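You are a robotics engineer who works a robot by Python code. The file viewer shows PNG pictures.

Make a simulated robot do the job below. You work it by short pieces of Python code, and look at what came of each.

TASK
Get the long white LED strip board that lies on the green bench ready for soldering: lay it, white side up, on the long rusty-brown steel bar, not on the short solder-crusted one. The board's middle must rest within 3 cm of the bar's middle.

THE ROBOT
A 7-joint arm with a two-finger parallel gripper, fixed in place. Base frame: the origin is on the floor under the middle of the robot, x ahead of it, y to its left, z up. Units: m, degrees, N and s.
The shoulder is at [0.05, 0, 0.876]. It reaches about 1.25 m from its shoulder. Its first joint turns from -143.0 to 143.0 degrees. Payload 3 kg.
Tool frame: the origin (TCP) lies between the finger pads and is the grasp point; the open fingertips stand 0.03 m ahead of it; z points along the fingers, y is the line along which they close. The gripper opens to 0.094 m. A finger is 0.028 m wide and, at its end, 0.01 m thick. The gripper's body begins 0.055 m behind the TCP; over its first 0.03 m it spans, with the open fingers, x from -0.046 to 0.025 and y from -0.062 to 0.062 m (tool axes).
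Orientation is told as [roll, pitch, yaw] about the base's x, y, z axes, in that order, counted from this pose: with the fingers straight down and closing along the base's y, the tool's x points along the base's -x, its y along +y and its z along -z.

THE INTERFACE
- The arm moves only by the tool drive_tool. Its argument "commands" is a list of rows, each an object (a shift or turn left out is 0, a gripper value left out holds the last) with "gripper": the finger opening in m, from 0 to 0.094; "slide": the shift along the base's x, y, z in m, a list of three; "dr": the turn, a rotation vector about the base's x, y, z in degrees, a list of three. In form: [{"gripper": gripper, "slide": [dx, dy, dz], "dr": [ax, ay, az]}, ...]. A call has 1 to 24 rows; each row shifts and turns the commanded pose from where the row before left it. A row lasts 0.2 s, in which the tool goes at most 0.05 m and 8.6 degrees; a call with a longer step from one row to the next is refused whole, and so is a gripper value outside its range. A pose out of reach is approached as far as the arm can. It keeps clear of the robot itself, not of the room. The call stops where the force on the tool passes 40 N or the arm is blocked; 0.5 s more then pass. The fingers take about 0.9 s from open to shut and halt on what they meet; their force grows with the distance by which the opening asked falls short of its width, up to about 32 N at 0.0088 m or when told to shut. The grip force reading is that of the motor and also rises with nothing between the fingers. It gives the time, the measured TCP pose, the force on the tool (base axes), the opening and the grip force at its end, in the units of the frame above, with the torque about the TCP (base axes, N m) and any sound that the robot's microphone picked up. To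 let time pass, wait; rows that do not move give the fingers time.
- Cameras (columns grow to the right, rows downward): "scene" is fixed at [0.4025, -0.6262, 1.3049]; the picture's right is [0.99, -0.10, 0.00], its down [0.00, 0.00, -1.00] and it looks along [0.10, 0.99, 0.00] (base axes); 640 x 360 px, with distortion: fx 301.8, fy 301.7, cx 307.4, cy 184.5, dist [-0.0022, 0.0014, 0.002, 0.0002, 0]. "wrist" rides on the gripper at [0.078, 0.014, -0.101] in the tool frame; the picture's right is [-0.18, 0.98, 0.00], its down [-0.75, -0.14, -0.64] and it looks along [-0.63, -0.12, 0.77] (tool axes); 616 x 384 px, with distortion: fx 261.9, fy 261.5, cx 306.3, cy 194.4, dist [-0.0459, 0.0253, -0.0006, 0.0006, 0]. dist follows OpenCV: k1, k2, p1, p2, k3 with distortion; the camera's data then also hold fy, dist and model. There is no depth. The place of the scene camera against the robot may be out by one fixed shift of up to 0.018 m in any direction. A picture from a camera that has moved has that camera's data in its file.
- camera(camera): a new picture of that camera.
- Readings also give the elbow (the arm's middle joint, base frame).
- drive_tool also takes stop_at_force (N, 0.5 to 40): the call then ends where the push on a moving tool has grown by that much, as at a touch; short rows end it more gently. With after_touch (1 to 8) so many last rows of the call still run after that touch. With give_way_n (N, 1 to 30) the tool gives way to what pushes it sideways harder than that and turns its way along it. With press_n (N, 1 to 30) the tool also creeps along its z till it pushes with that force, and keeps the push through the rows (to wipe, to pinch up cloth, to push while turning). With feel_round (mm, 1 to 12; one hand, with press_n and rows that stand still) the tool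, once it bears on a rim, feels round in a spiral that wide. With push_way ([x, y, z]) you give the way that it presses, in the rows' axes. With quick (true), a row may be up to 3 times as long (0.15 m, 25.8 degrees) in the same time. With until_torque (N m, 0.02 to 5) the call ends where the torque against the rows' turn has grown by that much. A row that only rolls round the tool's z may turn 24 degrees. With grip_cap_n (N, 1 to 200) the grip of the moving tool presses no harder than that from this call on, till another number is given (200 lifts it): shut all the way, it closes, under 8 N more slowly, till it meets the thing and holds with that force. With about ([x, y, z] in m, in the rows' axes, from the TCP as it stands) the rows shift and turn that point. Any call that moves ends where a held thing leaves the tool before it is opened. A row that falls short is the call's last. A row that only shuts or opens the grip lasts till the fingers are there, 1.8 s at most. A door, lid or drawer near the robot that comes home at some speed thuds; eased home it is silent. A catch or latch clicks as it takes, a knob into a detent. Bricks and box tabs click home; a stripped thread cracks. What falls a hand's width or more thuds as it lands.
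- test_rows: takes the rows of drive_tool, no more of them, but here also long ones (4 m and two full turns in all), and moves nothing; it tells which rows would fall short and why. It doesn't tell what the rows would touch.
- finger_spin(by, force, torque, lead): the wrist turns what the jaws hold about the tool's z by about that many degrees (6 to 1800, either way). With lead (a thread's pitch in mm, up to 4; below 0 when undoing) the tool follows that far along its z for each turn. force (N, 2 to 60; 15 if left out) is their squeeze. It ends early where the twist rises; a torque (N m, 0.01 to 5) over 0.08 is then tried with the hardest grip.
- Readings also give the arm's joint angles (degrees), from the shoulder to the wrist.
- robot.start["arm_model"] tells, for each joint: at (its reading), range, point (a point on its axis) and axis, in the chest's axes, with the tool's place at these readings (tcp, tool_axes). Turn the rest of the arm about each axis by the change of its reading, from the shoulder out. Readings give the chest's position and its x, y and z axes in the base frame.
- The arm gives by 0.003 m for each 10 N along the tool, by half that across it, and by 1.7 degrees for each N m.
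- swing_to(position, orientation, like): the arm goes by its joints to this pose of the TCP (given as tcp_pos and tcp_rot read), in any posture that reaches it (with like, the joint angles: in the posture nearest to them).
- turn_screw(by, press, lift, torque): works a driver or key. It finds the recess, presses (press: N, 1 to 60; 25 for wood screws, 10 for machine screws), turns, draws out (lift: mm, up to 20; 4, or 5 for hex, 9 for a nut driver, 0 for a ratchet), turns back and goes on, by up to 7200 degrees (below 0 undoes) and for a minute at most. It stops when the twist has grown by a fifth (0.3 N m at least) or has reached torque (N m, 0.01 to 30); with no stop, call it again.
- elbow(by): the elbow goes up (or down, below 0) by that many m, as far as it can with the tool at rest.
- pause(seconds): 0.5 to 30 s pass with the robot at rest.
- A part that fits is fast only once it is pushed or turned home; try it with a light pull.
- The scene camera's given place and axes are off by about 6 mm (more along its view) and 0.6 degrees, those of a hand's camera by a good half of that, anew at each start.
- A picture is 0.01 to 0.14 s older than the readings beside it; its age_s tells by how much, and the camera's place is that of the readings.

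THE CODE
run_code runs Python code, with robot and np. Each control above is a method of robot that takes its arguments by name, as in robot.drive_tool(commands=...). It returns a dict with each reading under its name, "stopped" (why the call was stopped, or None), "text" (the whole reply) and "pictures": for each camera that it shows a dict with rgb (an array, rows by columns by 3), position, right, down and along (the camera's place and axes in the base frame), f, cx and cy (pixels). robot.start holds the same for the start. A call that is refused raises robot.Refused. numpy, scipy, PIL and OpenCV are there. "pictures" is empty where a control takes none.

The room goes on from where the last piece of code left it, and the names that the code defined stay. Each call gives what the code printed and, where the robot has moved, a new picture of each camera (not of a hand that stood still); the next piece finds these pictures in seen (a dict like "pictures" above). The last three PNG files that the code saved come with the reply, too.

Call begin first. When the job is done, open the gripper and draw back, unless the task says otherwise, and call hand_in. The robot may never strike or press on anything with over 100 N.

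Request:
begin()

```text
The code runs in /workdir/runs/start0.
t: 0.0
tcp_pos: [0.024, 0.5464, 0.9672]
tcp_rot: [0.1, 0.0, 0.0]
wrist_force: [0.0, -1.0, -0.2]
moment: [0.03, -0.01, 0.01]
finger_gap: 0.0938
gripper_force: 0.0
joint angles: [-92.3, 8.1, -0.5, 25.9, 1.3, 17.4, 92.0]
elbow: [0.0319, 0.3573, 1.4008]
chest position: [-0.0, -0.0006, 0.9609]
chest axes: [[1.0, -0.0001, 0.0], [0.0001, 1.0, -0.0001], [0.0, 0.0001, 1.0]]
at 0 s; pictures: scene, wrist
```

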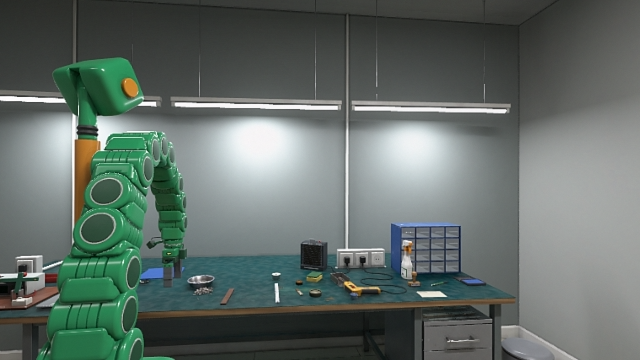

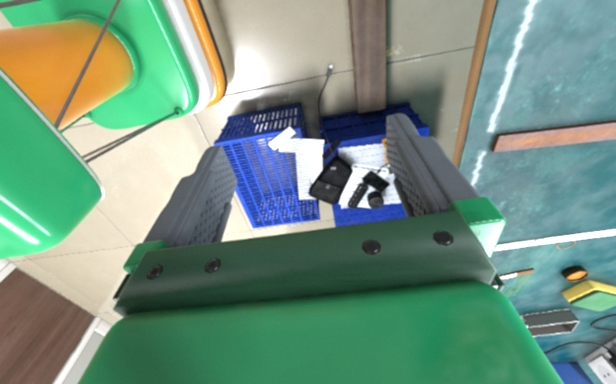

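```python
from PIL import Image
import cv2
s=robot.start
for k,v in s.items():
    if k!='pictures': print(k,v)
for c,p in s['pictures'].items():
    print(c,{k:v for k,v in p.items() if k!='rgb'})
im=Image.fromarray(s['pictures']['scene']['rgb']).crop((130,220,450,330)).resize((1600,550),Image.LANCZOS); im.save('a.png')
Image.fromarray(s['pictures']['wrist']['rgb']).resize((1232,768),Image.LANCZOS).save('b.png')
```

```text
stopped None
text t: 0.0
tcp_pos: [0.024, 0.5464, 0.9672]
tcp_rot: [0.1, 0.0, 0.0]
wrist_force: [0.0, -1.0, -0.2]
moment: [0.03, -0.01, 0.01]
finger_gap: 0.0938
gripper_force: 0.0
joint angles: [-92.3, 8.1, -0.5, 25.9, 1.3, 17.4, 92.0]
elbow: [0.0319, 0.3573, 1.4008]
chest position: [-0.0, -0.0006, 0.9609]
chest axes: [[1.0, -0.0001, 0.0], [0.0001, 1.0, -0.0001], [0.0, 0.0001, 1.0]]
t 0.0
tcp_pos [0.024, 0.5464, 0.9672]
tcp_rot [0.1, 0.0, 0.0]
wrist_force [0.0, -1.0, -0.2]
moment [0.03, -0.01, 0.01]
finger_gap 0.0938
gripper_force 0.0
joint angles [-92.3, 8.1, -0.5, 25.9, 1.3, 17.4, 92.0]
elbow [0.0319, 0.3573, 1.4008]
chest position [-0.0, -0.0006, 0.9609]
chest axes [[1.0, -0.0001, 0.0], [0.0001, 1.0, -0.0001], [0.0, 0.0001, 1.0]]
arm_model {'at': [-92.34, 8.06, -0.55, 25.87, 1.27, 17.44, 92.02], 'range': [[-141.0, 141.0], [-24.0, 37.0], [-36.0, 36.0], [-17.0, 37.0], [-164.0, 164.0], [-39.0, 39.0], [-172.0, 172.0]], 'point': [[0.05, -0.0001, -0.0848], [0.0486, 0.0341, 0.1598], [0.0451, 0.101, 0.3091], [0.0303, 0.3563, 0.4395], [0.0281, 0.421, 0.3895], [0.0236, 0.547, 0.2021], [0.0236, 0.547, 0.1421]], 'axis': [[0.0, 0.0001, -1.0], [-2.9975, -0.1227, 0.0], [-0.0746, 1.8231, -0.8191], [-3.9946, -0.1948, -0.0698], [-0.0279, 0.7912, -0.611], [-2.9981, -0.1055, 0.0003], [-0.0001, 0.0003, -1.0]], 'slides': [False, False, False, False, False, False, False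], 'tcp': [0.0236, 0.547, 0.0071], 'tool_axes': [[-1.0, 0.0, 0.0001], [0.0, 1.0, 0.0003], [-0.0001, 0.0003, -1.0]]}
scene {'position': array([ 0.4025, -0.6262,  1.3049]), 'right': array([ 0.9945, -0.105 ,  0.    ]), 'down': array([ 0.e+00,  3.e-04, -1.e+00]), 'along': array([1.050e-01, 9.945e-01, 3.000e-04]), 'f': 301.8, 'cx': 307.4, 'cy': 184.5, 'fy': 301.7, 'dist': array([-0.0022,  0.0014,  0.002 ,  0.0002,  0.    ]), 'model': 'radial', 'age_s': 0.085}
wrist {'position': array([-0.0537,  0.5619,  1.0689]), 'right': array([1.844e-01, 9.829e-01, 6.000e-04]), 'down': array([ 0.7534, -0.1417,  0.6422]), 'along': array([ 0.6312, -0.118 , -0.7665]), 'f': 261.9, 'cx': 306.3, 'cy': 194.4, 'fy': 261.5, 'dist': array([-0.0459,  0.0253, -0.0006,  0.0006,  0.    ]), 'model': 'radial', 'age_s': 0.032}
at 0 s; pictures: a.png, b.png
```

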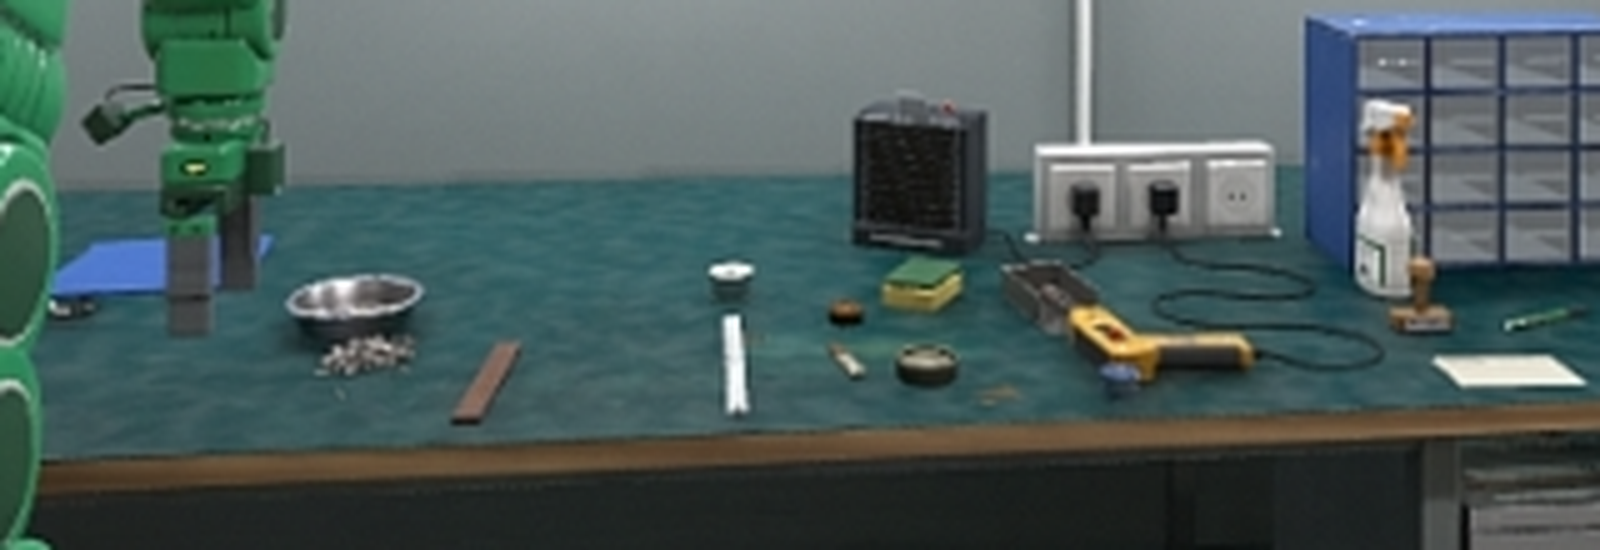

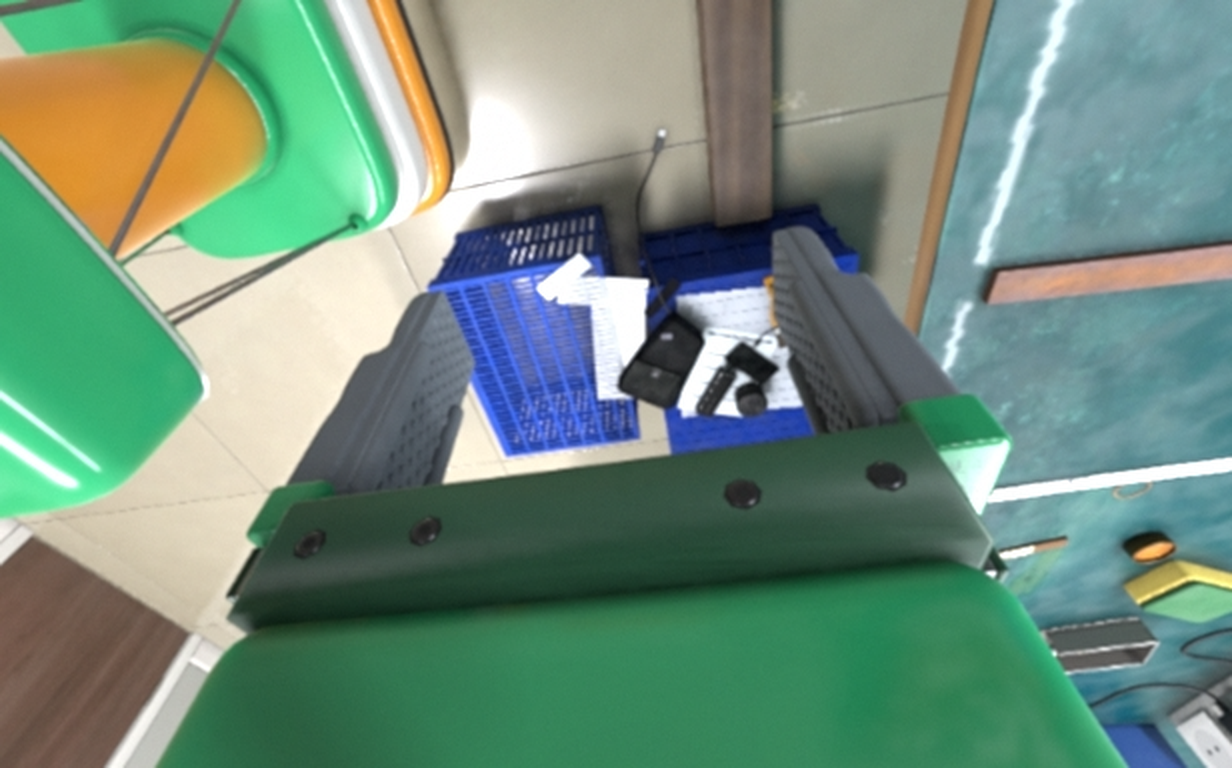

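```python
from scipy.spatial.transform import Rotation as R
def K(p): return np.array([[p['f'],0,p['cx']],[0,p['fy'],p['cy']],[0,0,1.]])
def ray(p,u,v):
    n=cv2.undistortPoints(np.array([[[u,v]]],float),K(p),np.array(p['dist'],float))[0,0]
    d=n[0]*np.array(p['right'])+n[1]*np.array(p['down'])+np.array(p['along'])
    return np.array(p['position']),d/np.linalg.norm(d)
def onz(p,u,v,z):
    o,d=ray(p,u,v); return o+d*(z-o[2])/d[2]
def tri(obs):
    A=np.zeros((3,3));b=np.zeros(3);rs=[]
    for p,u,v in obs:
        o,d=ray(p,u,v);M=np.eye(3)-np.outer(d,d);A+=M;b+=M@o;rs.append((o,M))
    x=np.linalg.solve(A,b)
    return x,[np.linalg.norm(M@(x-o)) for o,M in rs]
def proj(p,X):
    X=np.atleast_2d(X)-np.array(p['position'])
    c=np.stack([X@p['right'],X@p['down'],X@p['along']],1)
    return cv2.projectPoints(c,np.zeros(3),np.zeros(3),K(p),np.array(p['dist'],float))[0][:,0]
S0=s['pictures']['scene'];W0=s['pictures']['wrist']
x,e=tri([(S0,223,304),(W0,495,143)]);print(x,e)
print(tri([(S0,299,281.5),(W0,576,274)]))
z=x[2]
for n,(u,v) in dict(barn=(223,304),barf=(231.6,288.6),ledn=(277.4,302.4),ledf=(276.4,283),bowl=(201,283),cup=(276.2,278),short=(299,292),tin=(315,294),fan=(314,269)).items(): print(n,onz(S0,u,v,z))
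```

```text
[0.16270936 0.78262114 0.75919998] [np.float64(0.002827885956442532), np.float64(0.002827885956442764)]
(array([0.5302621 , 1.04103018, 0.76285375]), [np.float64(0.006024123772027687), np.float64(0.0060241237720276225)])
barn [0.1636138  0.78872777 0.75919998]
barf [0.17318352 0.99307937 0.75919998]
ledn [0.41122339 0.7811968  0.75919998]
ledf [0.40740921 1.05870893 0.75919998]
bowl [-0.00893561  1.10334418  0.75919998]
cup [0.40650442 1.14887903 0.75919998]
short [0.5212485  0.90567702 0.75919998]
tin [0.59847958 0.86937197 0.75919998]
fan [0.6500246  1.31218512 0.75919998]
at 0 s; pictures: none, as the robot has not moved
```

```python
cur={'p':np.array(s['tcp_pos']),'R':R.from_euler('xyz',s['tcp_rot'],degrees=True)}
last=s
def rows_to(p=None,rot=None,step=0.035,astep=7,g=None):
    p0=np.array(last['tcp_pos']);R0=R.from_euler('xyz',last['tcp_rot'],degrees=True)
    d=np.zeros(3) if p is None else np.array(p)-p0
    rv=np.zeros(3) if rot is None else (R.from_euler('xyz',rot,degrees=True)*R0.inv()).as_rotvec(degrees=True)
    n=int(max(1,np.ceil(np.linalg.norm(d)/step),np.ceil(np.linalg.norm(rv)/astep)))
    rows=[{'slide':list(map(float,d/n)),'dr':list(map(float,rv/n))} for _ in range(n)]
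    if g is not None:
        for r in rows:r['gripper']=g
    return rows
def go(p=None,rot=None,step=0.035,astep=7,g=None,**kw):
    global last
    rows=rows_to(p,rot,step,astep,g)
    for i in range(0,len(rows),24):
        last=robot.drive_tool(commands=rows[i:i+24],**kw)
        if last['stopped']:break
    print(last['text']);return last
def up(p,name,box=None,k=2):
    im=Image.fromarray(p['rgb'])
    if box: im=im.crop(box)
    im.resize((int(im.width*k),int(im.height*k)),Image.LANCZOS).save(name)
rows=rows_to([0.29,0.85,0.98],[0,0,90])
print(robot.test_rows(commands=rows)['text'])
```

```text
would fall short: row 12, 13 (row 12: joint 6 at its end (1 is at the shoulder); short by 0.01 m and 2.0 degrees; no clear posture reaches the last pose from here; it does with the tool turned by [15.0, 0.0, 0.0] degrees about the base axes)
at 0 s; pictures: scene, wrist
```

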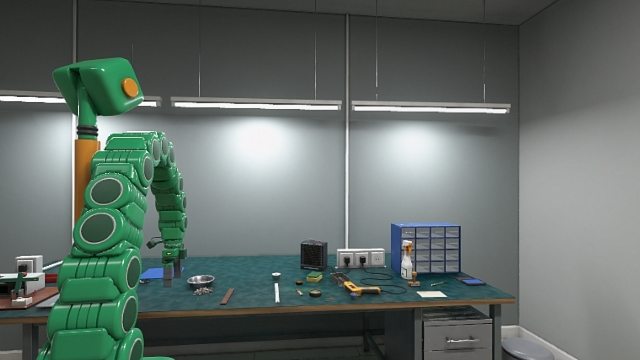

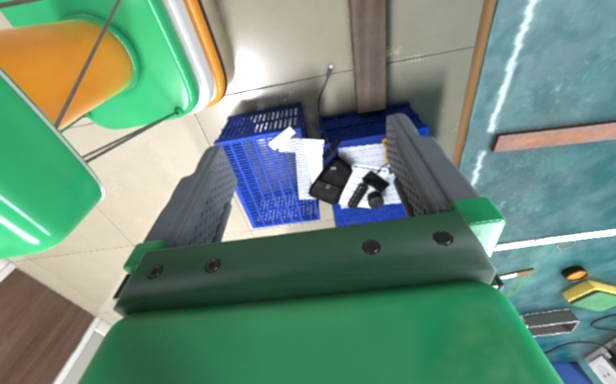

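```python
def tp(p,rot):
    p0=np.array(last['tcp_pos']);R0=R.from_euler('xyz',last['tcp_rot'],degrees=True)
    rv=(R.from_euler('xyz',rot,degrees=True)*R0.inv()).as_rotvec(degrees=True)
    r=robot.test_rows(commands=[{'slide':list(map(float,np.array(p)-p0)),'dr':list(map(float,rv))}])
    print(p,rot,r['text'])
for p in [[0.41,0.92,0.785],[0.41,0.92,0.83],[0.41,0.88,0.785],[0.41,0.85,0.785],[0.17,0.89,0.79],[0.17,0.89,0.85],[0.29,0.82,0.92],[0.29,0.85,0.9]]:
    tp(p,[0,0,90])
```

```text
[0.41, 0.92, 0.785] [0, 0, 90] would fall short: row 1 (row 1: the arm can't take that pose from this posture; short by 0.134 m and 21.0 degrees; no clear posture reaches the last pose from here; it does with the tool turned by [30.0, 0.0, 0.0] degrees about the base axes)
[0.41, 0.92, 0.83] [0, 0, 90] would fall short: row 1 (row 1: joint 6 at its end (1 is at the shoulder); short by 0.136 m and 22.0 degrees; no clear posture reaches the last pose from here; it does with the tool turned by [30.0, 0.0, 0.0] degrees about the base axes)
[0.41, 0.88, 0.785] [0, 0, 90] would fall short: row 1 (row 1: the arm can't take that pose from this posture; short by 0.092 m and 15.0 degrees; no clear posture reaches the last pose from here; it does with the tool turned by [30.0, 0.0, 0.0] degrees about the base axes)
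[0.41, 0.85, 0.785] [0, 0, 90] would fall short: row 1 (row 1: the arm can't take that pose from this posture; short by 0.059 m and 10.0 degrees; no clear posture reaches the last pose from here; it does with the tool turned by [15.0, 0.0, 0.0] degrees about the base axes)
[0.17, 0.89, 0.79] [0, 0, 90] would fall short: row 1 (row 1: the arm can't take that pose from this posture; short by 0.026 m and 6.0 degrees; no clear posture reaches the last pose from here; it does with the tool turned by [11.0, 11.0, 0.0] degrees about the base axes)
[0.17, 0.89, 0.85] [0, 0, 90] would fall short: row 1 (row 1: the arm can't take that pose from this posture; short by 0.03 m and 7.0 degrees; no clear posture reaches the last pose from here; it does with the tool turned by [11.0, 11.0, 0.0] degrees about the base axes)
[0.29, 0.82, 0.92] [0, 0, 90] every row is in reach
[0.29, 0.85, 0.9] [0, 0, 90] would fall short: row 1 (row 1: joint 6 at its end (1 is at the shoulder); short by 0.021 m and 4.0 degrees; no clear posture reaches the last pose from here; it does with the tool turned by [11.0, 11.0, 0.0] degrees about the base axes)
at 0 s; pictures: scene, wrist
```

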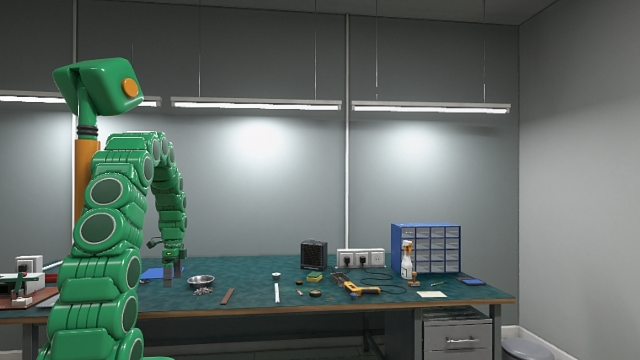

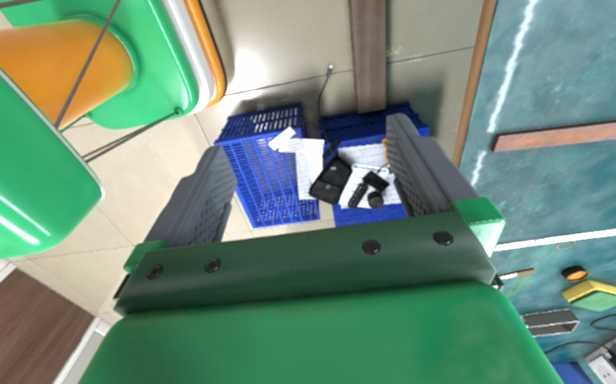

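```python
for t in [20,25,30,35]:
  for p in [[0.41,0.92,0.785],[0.41,0.92,0.86],[0.17,0.89,0.79],[0.17,0.89,0.86]]:
    tp(p,[0,-t,90]);tp(p,[0,t,-90])
```

```text
[0.41, 0.92, 0.785] [0, -20, 90] would fall short: row 1 (row 1: the arm can't take that pose from this posture; short by 0.044 m and 7.0 degrees; no clear posture reaches the last pose from here; it does with the tool turned by [15.0, 0.0, 0.0] degrees about the base axes)
[0.41, 0.92, 0.785] [0, 20, -90] would fall short: row 1 (row 1: the arm can't take that pose from this posture; short by 0.048 m and 8.0 degrees; no clear posture reaches the last pose from here; it does with the tool turned by [15.0, 0.0, 0.0] degrees about the base axes)
[0.41, 0.92, 0.86] [0, -20, 90] would fall short: row 1 (row 1: the arm can't take that pose from this posture; short by 0.046 m and 8.0 degrees; no clear posture reaches the last pose from here; it does with the tool turned by [15.0, 0.0, 0.0] degrees about the base axes)
[0.41, 0.92, 0.86] [0, 20, -90] would fall short: row 1 (row 1: the arm can't take that pose from this posture; short by 0.05 m and 8.0 degrees; no clear posture reaches the last pose from here; it does with the tool turned by [15.0, 0.0, 0.0] degrees about the base axes)
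[0.17, 0.89, 0.79] [0, -20, 90] every row is in reach
[0.17, 0.89, 0.79] [0, 20, -90] every row is in reach
[0.17, 0.89, 0.86] [0, -20, 90] every row is in reach
[0.17, 0.89, 0.86] [0, 20, -90] every row is in reach
[0.41, 0.92, 0.785] [0, -25, 90] would fall short: row 1 (row 1: the arm can't take that pose from this posture; short by 0.02 m and 3.0 degrees; no clear posture reaches the last pose from here; it does with the tool turned by [0.0, -14.0, -6.0] degrees about the base axes)
[0.41, 0.92, 0.785] [0, 25, -90] would fall short: row 1 (row 1: the arm can't take that pose from this posture; short by 0.024 m and 4.0 degrees; no clear posture reaches the last pose from here; it does with the tool turned by [15.0, 0.0, 0.0] degrees about the base axes)
[0.41, 0.92, 0.86] [0, -25, 90] would fall short: row 1 (row 1: the arm can't take that pose from this posture; short by 0.023 m and 4.0 degrees; no clear posture reaches the last pose from here; it does with the tool turned by [0.0, -14.0, -6.0] degrees about the base axes)
[0.41, 0.92, 0.86] [0, 25, -90] would fall short: row 1 (row 1: the arm can't take that pose from this posture; short by 0.026 m and 4.0 degrees; no clear posture reaches the last pose from here; it does with the tool turned by [15.0, 0.0, 0.0] degrees about the base axes)
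[0.17, 0.89, 0.79] [0, -25, 90] every row is in reach
[0.17, 0.89, 0.79] [0, 25, -90] every row is in reach
[0.17, 0.89, 0.86] [0, -25, 90] every row is in reach
[0.17, 0.89, 0.86] [0, 25, -90] every row is in reach
[0.41, 0.92, 0.785] [0, -30, 90] every row is in reach
[0.41, 0.92, 0.785] [0, 30, -90] every row is in reach
[0.41, 0.92, 0.86] [0, -30, 90] every row is in reach
[0.41, 0.92, 0.86] [0, 30, -90] every row is in reach
[0.17, 0.89, 0.79] [0, -30, 90] every row is in reach
[0.17, 0.89, 0.79] [0, 30, -90] every row is in reach
[0.17, 0.89, 0.86] [0, -30, 90] every row is in reach
[0.17, 0.89, 0.86] [0, 30, -90] every row is in reach
[0.41, 0.92, 0.785] [0, -35, 90] every row is in reach
[0.41, 0.92, 0.785] [0, 35, -90] every row is in reach
[0.41, 0.92, 0.86] [0, -35, 90] every row is in reach
[0.41, 0.92, 0.86] [0, 35, -90] every row is in reach
[0.17, 0.89, 0.79] [0, -35, 90] would fall short: row 1 (row 1: the arm would meet the robot's body; short by 0.066 m and 15.0 degrees; another posture of the arm reaches the last pose)
[0.17, 0.89, 0.79] [0, 35, -90] every row is in reach
[0.17, 0.89, 0.86] [0, -35, 90] every row is in reach
[0.17, 0.89, 0.86] [0, 35, -90] every row is in reach
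at 0 s; pictures: scene, wrist
```

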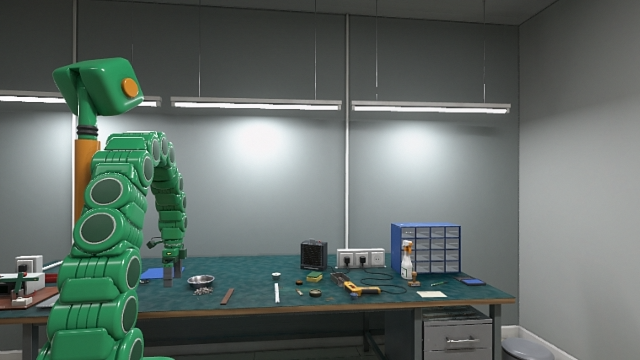

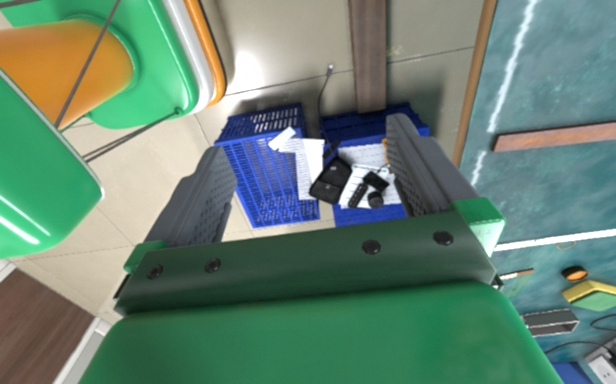

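```python
rows=rows_to([0.38,0.86,0.95],[0,30,-90])
r=robot.test_rows(commands=rows);print(r['text'])
if 'every row' in r['text']:
    go([0.38,0.86,0.95],[0,30,-90])
```

```text
every row is in reach
t: 3.4
tcp_pos: [0.3788, 0.8604, 0.9508]
tcp_rot: [-0.1, 29.8, -89.9]
wrist_force: [-0.2, -0.4, -0.8]
moment: [0.02, 0.0, -0.02]
finger_gap: 0.0938
gripper_force: 0.0
joint angles: [-73.7, 21.9, 5.8, 7.9, 10.7, 18.8, 147.9]
elbow: [0.2737, 0.5035, 1.2322]
joints allow a turn about the tool's z of: [20.0, -340.0]
chest position: [-0.0, -0.0006, 0.9609]
chest axes: [[1.0, -0.0001, 0.0], [0.0001, 1.0, -0.0001], [0.0, 0.0001, 1.0]]
at 3 s; pictures: scene, wrist
```

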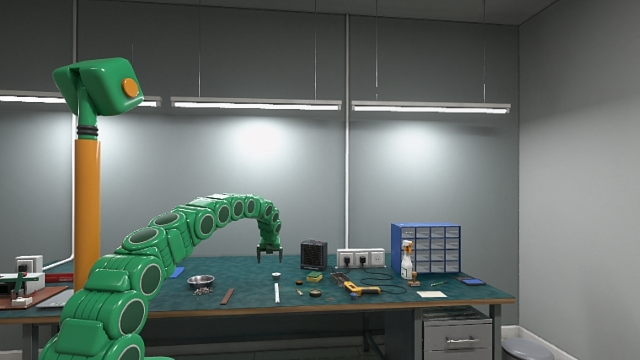

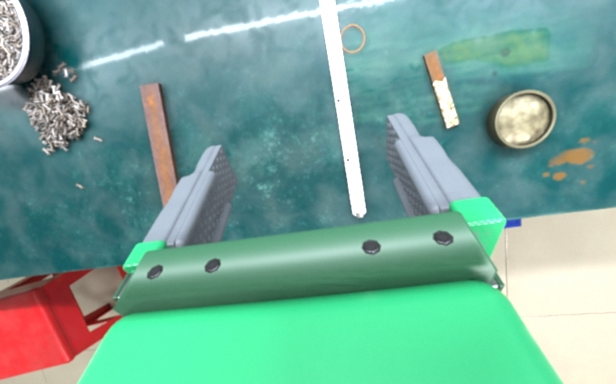

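```python
V=[seen['wrist']]
up(V[0],'a.png',k=2.5)
go([0.38,0.92,0.95],[0,36,-90])
V.append(robot.camera(camera='wrist')['pictures']['wrist'])
up(V[1],'b.png',k=2.5)
for v in V: print({k:x for k,x in v.items() if k!='rgb'})
```

```text
t: 4.5
tcp_pos: [0.3803, 0.9193, 0.9509]
tcp_rot: [0.2, 36.1, -89.9]
wrist_force: [-0.2, -0.4, 0.5]
moment: [0.01, 0.02, -0.02]
finger_gap: 0.0938
gripper_force: 0.0
joint angles: [-74.3, 25.1, 5.5, 3.4, 15.0, 19.6, 148.7]
elbow: [0.2727, 0.5324, 1.1822]
joints allow a turn about the tool's z of: [20.0, -330.0]
chest position: [-0.0, -0.0006, 0.9609]
chest axes: [[1.0, -0.0001, 0.0], [0.0001, 1.0, -0.0001], [0.0, 0.0001, 1.0]]
{'position': array([0.3943, 0.8778, 1.0774]), 'right': array([ 0.9831, -0.1575, -0.0936]), 'down': array([-0.1383, -0.9731,  0.1843]), 'along': array([-0.1201, -0.1683, -0.9784]), 'f': 261.9, 'cx': 306.3, 'cy': 194.4, 'fy': 261.5, 'dist': array([-0.0459,  0.0253, -0.0006,  0.0006,  0.    ]), 'model': 'radial', 'age_s': 0.03}
{'position': array([0.3947, 0.9213, 1.0782]), 'right': array([ 0.9835, -0.1467, -0.105 ]), 'down': array([-0.1393, -0.9874,  0.0755]), 'along': array([-0.1148, -0.0595, -0.9916]), 'f': 261.9, 'cx': 306.3, 'cy': 194.4, 'fy': 261.5, 'dist': array([-0.0459,  0.0253, -0.0006,  0.0006,  0.    ]), 'model': 'radial', 'age_s': 0.046}
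at 4 s; pictures: scene, wrist, a.png, b.png
```

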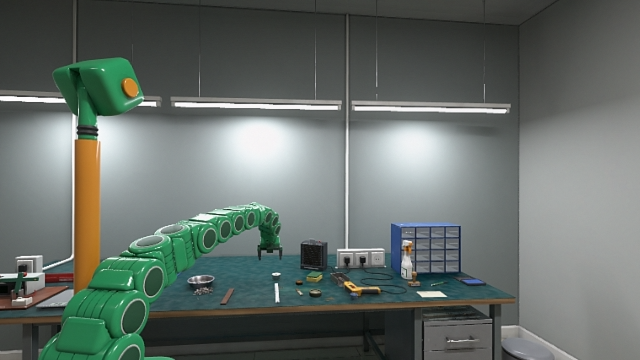

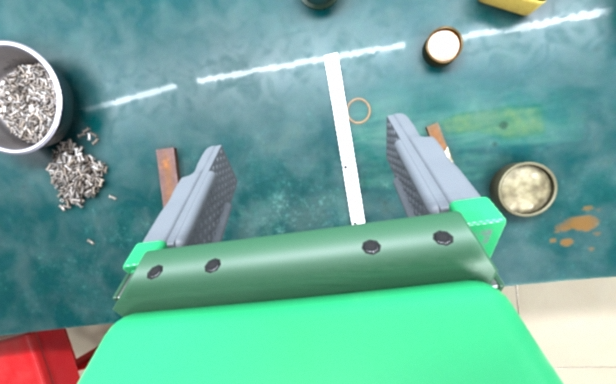

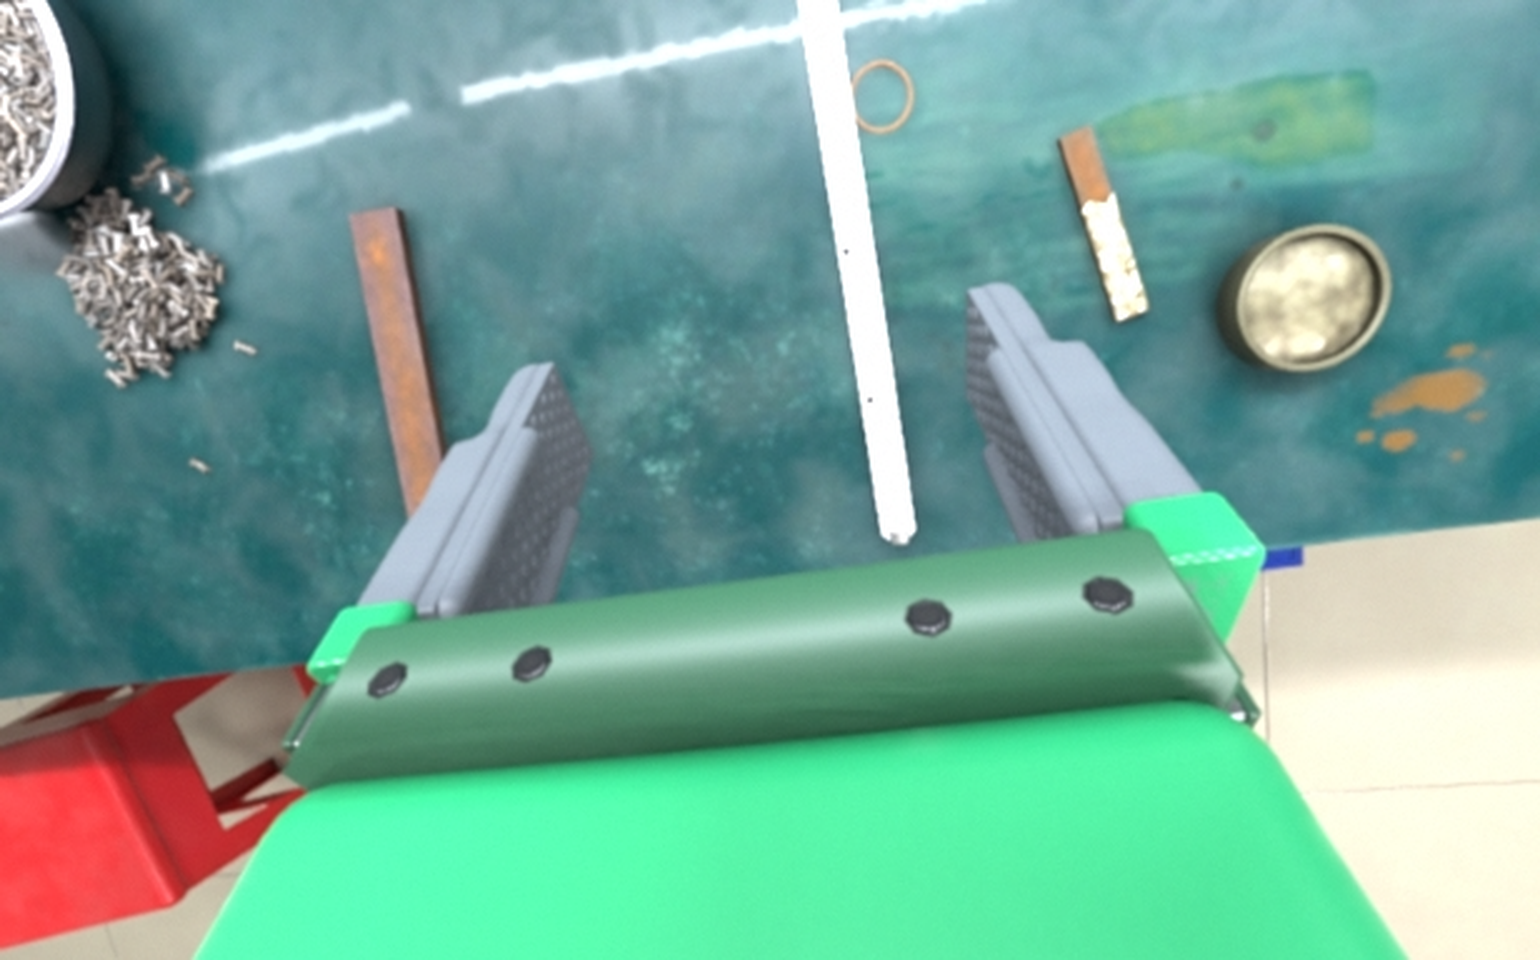

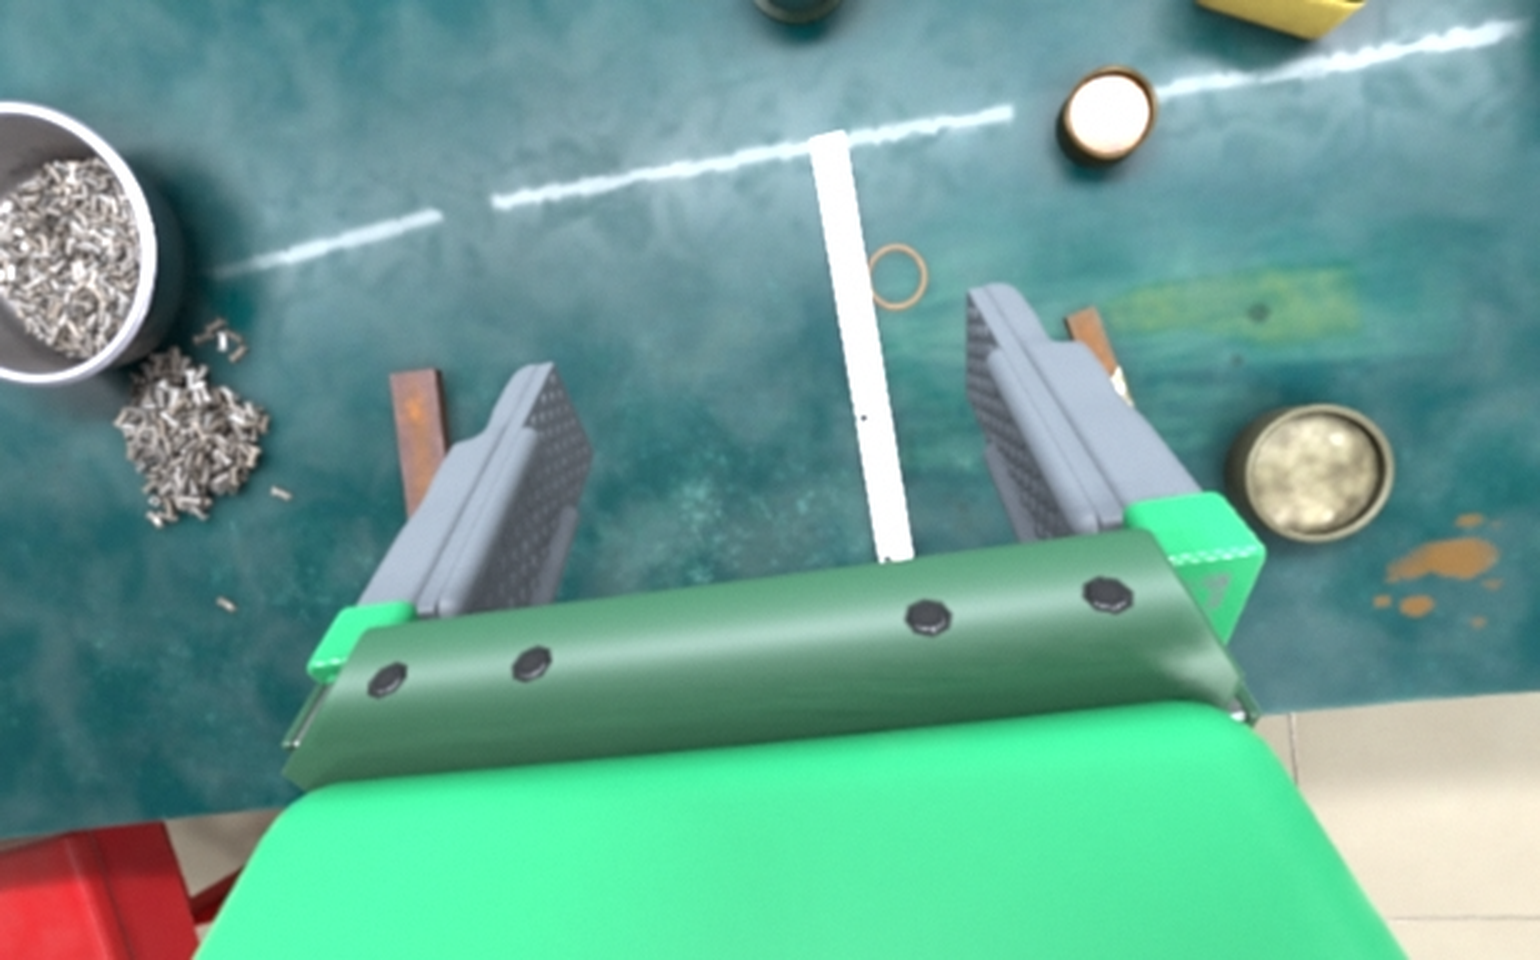

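```python
def snap():
    p=robot.camera(camera='wrist')['pictures']['wrist'];V.append(p);return p
r=robot.test_rows(commands=rows_to([0.18,0.86,0.95],[0,30,-90]));print(r['text'])
if 'every row' in r['text']:
    go([0.18,0.86,0.95],[0,30,-90])
    up(snap(),'a.png',k=2.5)
```

```text
every row is in reach
t: 6.1
tcp_pos: [0.1807, 0.86, 0.9479]
tcp_rot: [-0.1, 30.1, -90.5]
wrist_force: [0.4, -0.1, 0.6]
moment: [-0.01, -0.04, 0.01]
finger_gap: 0.0938
gripper_force: 0.1
joint angles: [-77.6, 17.9, -1.7, 14.5, 10.3, 12.9, 165.0]
elbow: [0.1394, 0.5019, 1.2812]
joints allow a turn about the tool's z of: [0.0, -330.0]
chest position: [-0.0, -0.0006, 0.9609]
chest axes: [[1.0, -0.0001, 0.0], [0.0001, 1.0, -0.0001], [0.0, 0.0001, 1.0]]
at 6 s; pictures: scene, wrist, a.png
```

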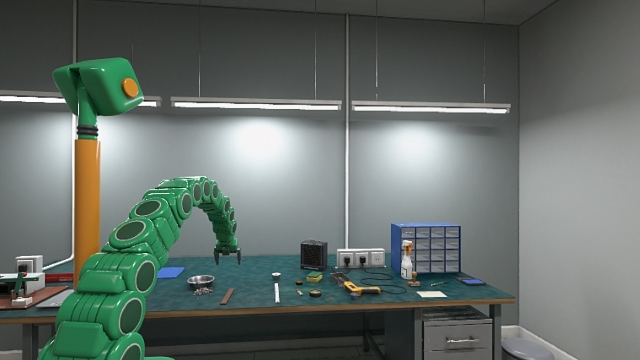

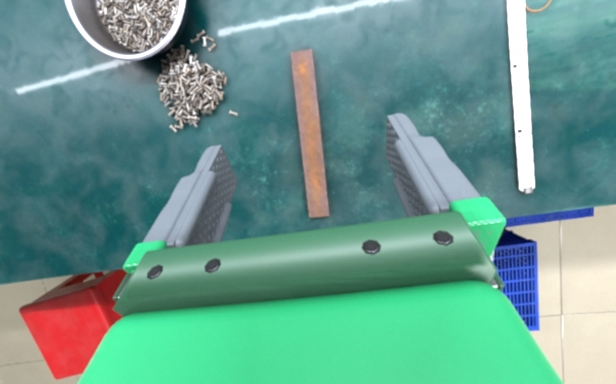

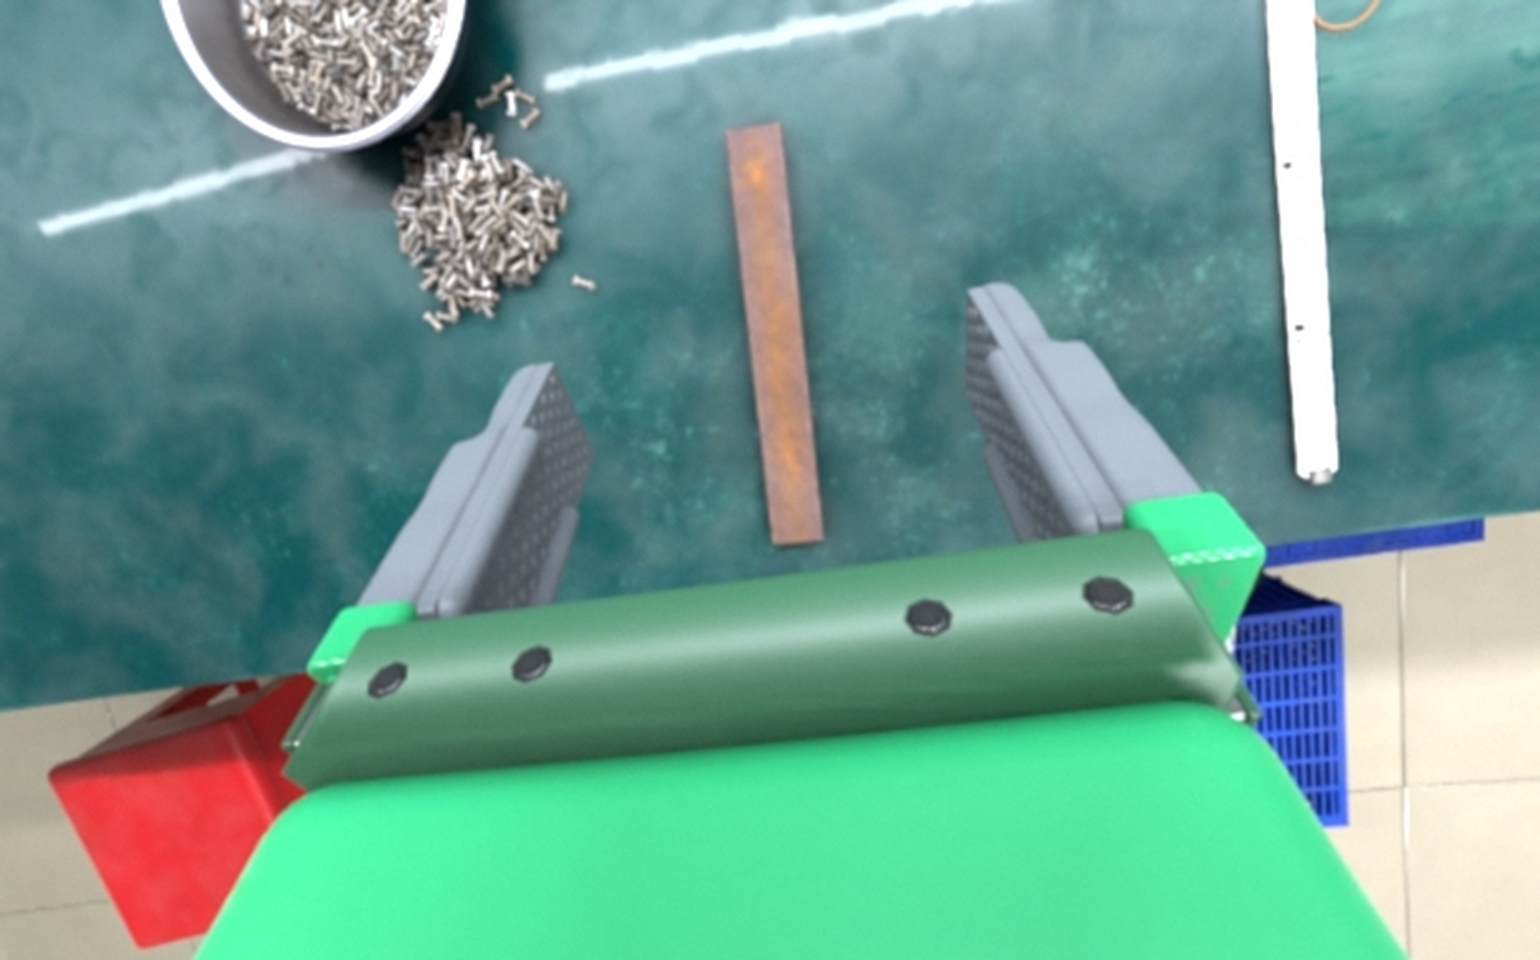

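```python
def q(i,u,v,k=2.5): return (V[i],(u+.5)/k-.5,(v+.5)/k-.5)
F={'barFL':[q(0,349,214),q(1,390,374),q(2,726,130)],
'barFR':[q(0,396,208),q(1,435,369),q(2,779,122)],
'dot1':[q(0,846,251),q(1,864,417),q(2,1287,165)],
'dot2':[q(0,870,400),q(1,887,559),q(2,1299,327)],
'ledN':[q(0,898,540),q(2,1319,477)],
'rivet':[q(0,245,348),q(1,281,493),q(2,584,283)],
}
for n,o in F.items():
    x,e=tri(o);print(n,x.round(4),np.round(e,4))
for z in (0.755,0.76):
  print(z)
  for n,o in dict(barFL=q(2,726,130),barFR=q(2,779,122),barNL=q(2,773,544),barNR=q(2,823,540),ledFL=q(1,809,136),ledFR=q(1,846,130),ledNL=q(0,880,538),ledNR=q(0,916,533),ledN=q(0,898,544),band=q(1,897,277)).items(): print(n,onz(*o,z).round(4))
```

```text
barFL [0.1658 0.9907 0.7531] [0.0004 0.001  0.0008]
barFR [0.1905 0.9896 0.7511] [0.0003 0.0011 0.0011]
dot1 [0.4098 0.9295 0.7484] [0.0002 0.0004 0.0006]
dot2 [0.4115 0.8576 0.75  ] [0.0004 0.0004 0.0007]
ledN [0.4162 0.7863 0.7528] [0.0008 0.0008]
rivet [0.0822 0.9371 0.7472] [0.0004 0.0008 0.0005]
0.755
barFL [0.1657 0.9908 0.755 ]
barFR [0.1903 0.9893 0.755 ]
barNL [0.1544 0.7931 0.755 ]
barNR [0.1797 0.7916 0.755 ]
ledFL [0.4025 1.0663 0.755 ]
ledFR [0.4202 1.0657 0.755 ]
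ledNL [0.4074 0.7883 0.755 ]
ledNR [0.4254 0.7885 0.755 ]
ledN [0.4159 0.784  0.755 ]
band [0.4343 0.9928 0.755 ]
0.76
barFL [0.1661 0.989  0.76  ]
barFR [0.1904 0.9875 0.76  ]
barNL [0.1551 0.7944 0.76  ]
barNR [0.18   0.7929 0.76  ]
ledFL [0.4024 1.064  0.76  ]
ledFR [0.4198 1.0634 0.76  ]
ledNL [0.4072 0.7897 0.76  ]
ledNR [0.4249 0.7899 0.76  ]
ledN [0.4155 0.7855 0.76  ]
band [0.4337 0.9917 0.76  ]
at 6 s; pictures: none, as the robot has not moved
```

```python
def testpath(wps):
    p0=np.array(last['tcp_pos']);R0=R.from_euler('xyz',last['tcp_rot'],degrees=True);rows=[]
    for p,rot in wps:
        R1=R.from_euler('xyz',rot,degrees=True)
        rows.append({'slide':list(map(float,np.array(p)-p0)),'dr':list(map(float,(R1*R0.inv()).as_rotvec(degrees=True)))})
        p0=np.array(p);R0=R1
    t=robot.test_rows(commands=rows)['text'];print(t);return 'every row' in t
for t in (30,32,34):
    testpath([([0.414,0.925,0.86],[0,t,-89]),([0.414,0.925,0.775],[0,t,-89]),([0.414,0.925,0.84],[0,t,-89]),([0.1725,0.888,0.84],[0,t,-93.2]),([0.1725,0.888,0.78],[0,t,-93.2])])
go([0.414,0.925,0.86],[0,32,-89])
up(snap(),'a.png',k=2.5)
```

```text
would fall short: row 1, 2, 3 (row 1: the arm can't take that pose from this posture; short by 0.011 m and 0.0 degrees; another posture of the arm reaches the last pose)
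every row is in reach
every row is in reach
t: 8.5
tcp_pos: [0.4121, 0.9228, 0.8605]
tcp_rot: [0.0, 31.9, -88.5]
wrist_force: [-0.6, 0.4, 0.1]
moment: [0.02, 0.0, 0.01]
finger_gap: 0.0938
gripper_force: 0.0
joint angles: [-66.2, 31.2, 1.3, -3.3, 15.2, 23.8, 151.2]
elbow: [0.3081, 0.5469, 1.0688]
joints allow a turn about the tool's z of: [20.0, -10.0]
chest position: [-0.0, -0.0006, 0.9609]
chest axes: [[1.0, -0.0001, -0.0001], [0.0001, 1.0, -0.0001], [0.0001, 0.0001, 1.0]]
at 9 s; pictures: scene, wrist, a.png
```

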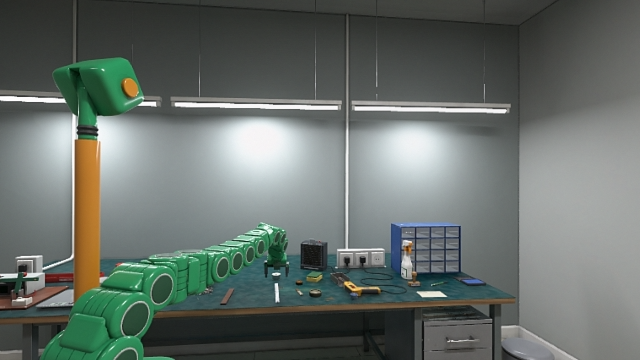

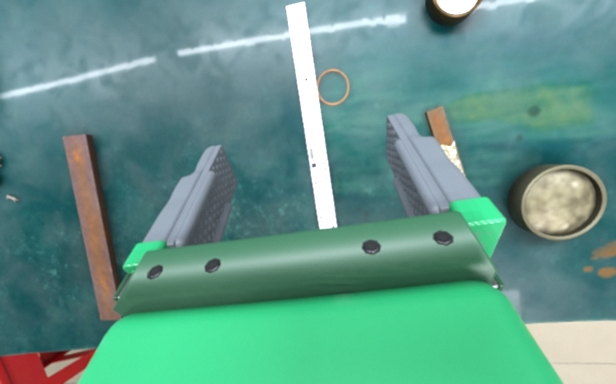

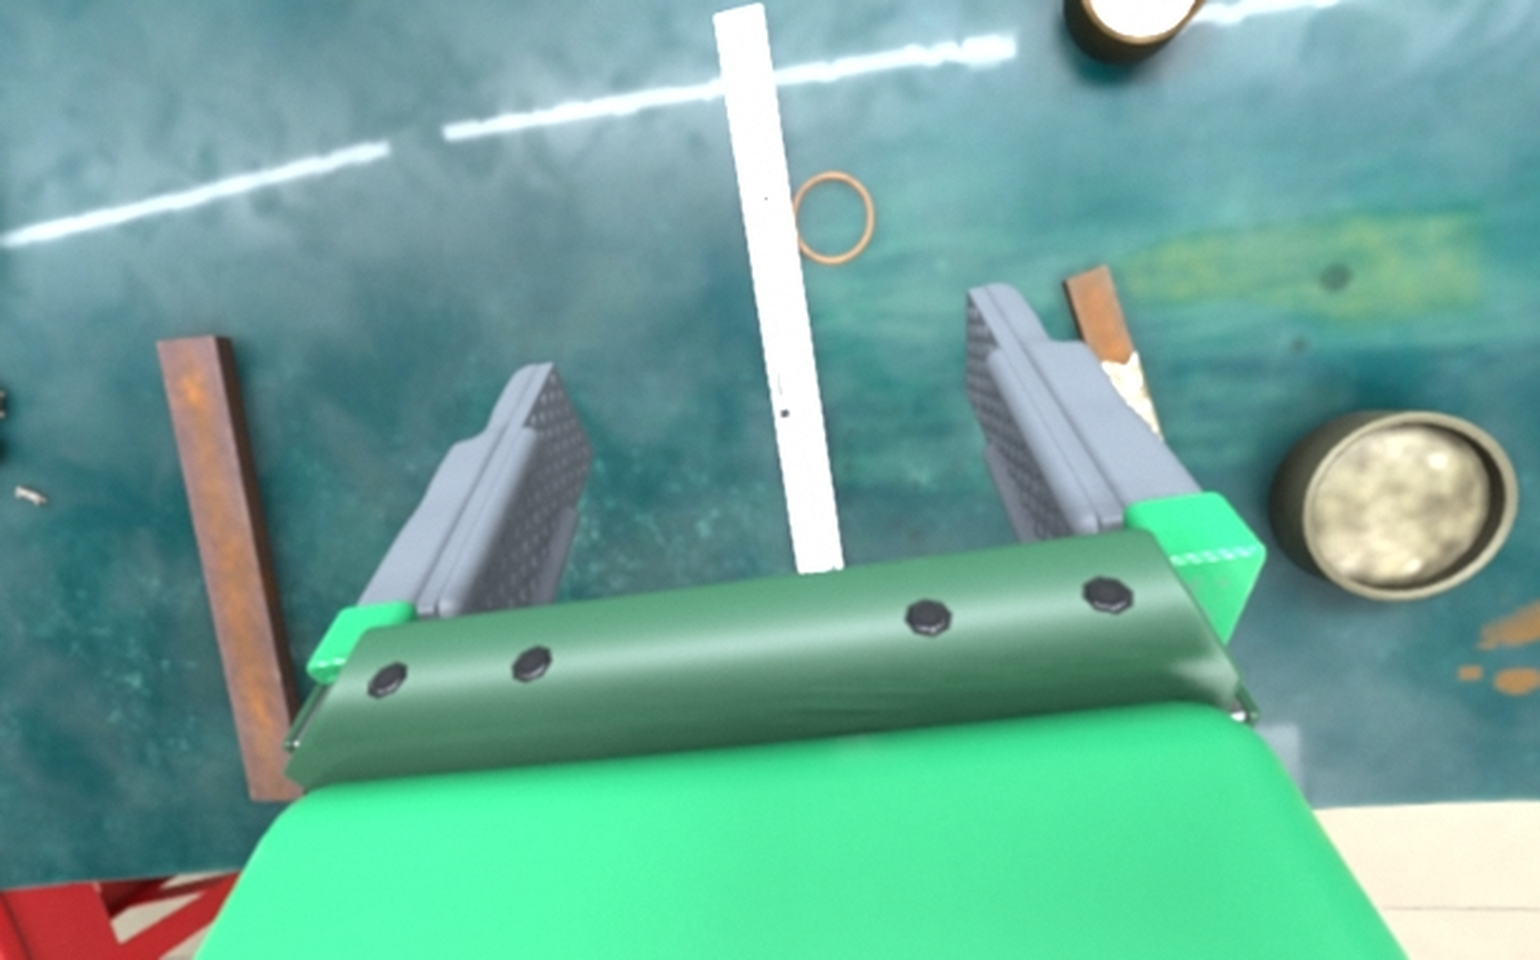

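```python
F['barFL'].append(q(3,157,341));F['barFR'].append(q(3,216,336));F['dot1'].append(q(3,785,413));F['rivet'].append(q(3,30,495))
F['barNL']=[q(2,773,544),q(3,249,800)]
F['ledFL']=[q(1,809,136),q(3,713,14)]
F['band']=[q(0,883,96),q(1,897,277),q(3,833,218)]
for n,o in F.items():
    x,e=tri(o);print(n,x.round(4),np.round(e,4))
for z in (0.745,0.75):
  print(z)
  for n,o in dict(ledFL=q(3,713,14),ledFR=q(3,763,4),mL=q(3,773,413),mR=q(3,822,408),nL=q(3,797,570),nR=q(3,843,566),barbase=q(3,230,338),bartop=q(3,216,336)).items(): print(n,onz(*o,z).round(4))
go([0.414,0.925,0.812],[0,34,-89],step=0.015,g=0.042)
up(snap(),'a.png',k=2.5)
```

```text
barFL [0.1655 0.991  0.7522] [0.0002 0.0012 0.0007 0.0004]
barFR [0.1904 0.9897 0.7508] [0.0001 0.0011 0.001  0.0002]
dot1 [0.4097 0.9297 0.7484] [0.0004 0.0006 0.0004 0.0007]
dot2 [0.4115 0.8576 0.75  ] [0.0004 0.0004 0.0007]
ledN [0.4162 0.7863 0.7528] [0.0008 0.0008]
rivet [0.0817 0.9374 0.7464] [0.0003 0.001  0.0004 0.0004]
barNL [0.154  0.7929 0.7524] [0.0004 0.0004]
ledFL [0.4025 1.0697 0.7468] [0.0003 0.0003]
band [0.4351 0.9938 0.7515] [0.0008 0.0003 0.0007]
0.745
ledFL [0.4022 1.0704 0.745 ]
ledFR [0.4197 1.0703 0.745 ]
mL [0.4048 0.9308 0.745 ]
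mR [0.4229 0.9303 0.745 ]
nL [0.4061 0.8705 0.745 ]
nR [0.4236 0.8702 0.745 ]
barbase [0.1908 0.9894 0.745 ]
bartop [0.1848 0.9911 0.745 ]
0.75
ledFL [0.4027 1.0676 0.75  ]
ledFR [0.4199 1.0676 0.75  ]
mL [0.4053 0.9309 0.75  ]
mR [0.423  0.9304 0.75  ]
nL [0.4065 0.8719 0.75  ]
nR [0.4237 0.8716 0.75  ]
barbase [0.1957 0.9883 0.75  ]
bartop [0.1899 0.99   0.75  ]
t: 9.8
tcp_pos: [0.415, 0.9279, 0.8137]
tcp_rot: [0.1, 33.9, -89.0]
wrist_force: [0.3, -0.4, 0.2]
moment: [0.01, 0.0, 0.0]
finger_gap: 0.0419
gripper_force: 0.1
joint angles: [-66.1, 31.3, 1.2, -1.4, 16.9, 20.6, 148.7]
elbow: [0.3128, 0.5478, 1.0492]
joints allow a turn about the tool's z of: [20.0, -320.0]
chest position: [-0.0, -0.0006, 0.9609]
chest axes: [[1.0, -0.0001, -0.0001], [0.0001, 1.0, -0.0001], [0.0001, 0.0001, 1.0]]
at 10 s; pictures: scene, wrist, a.png
```

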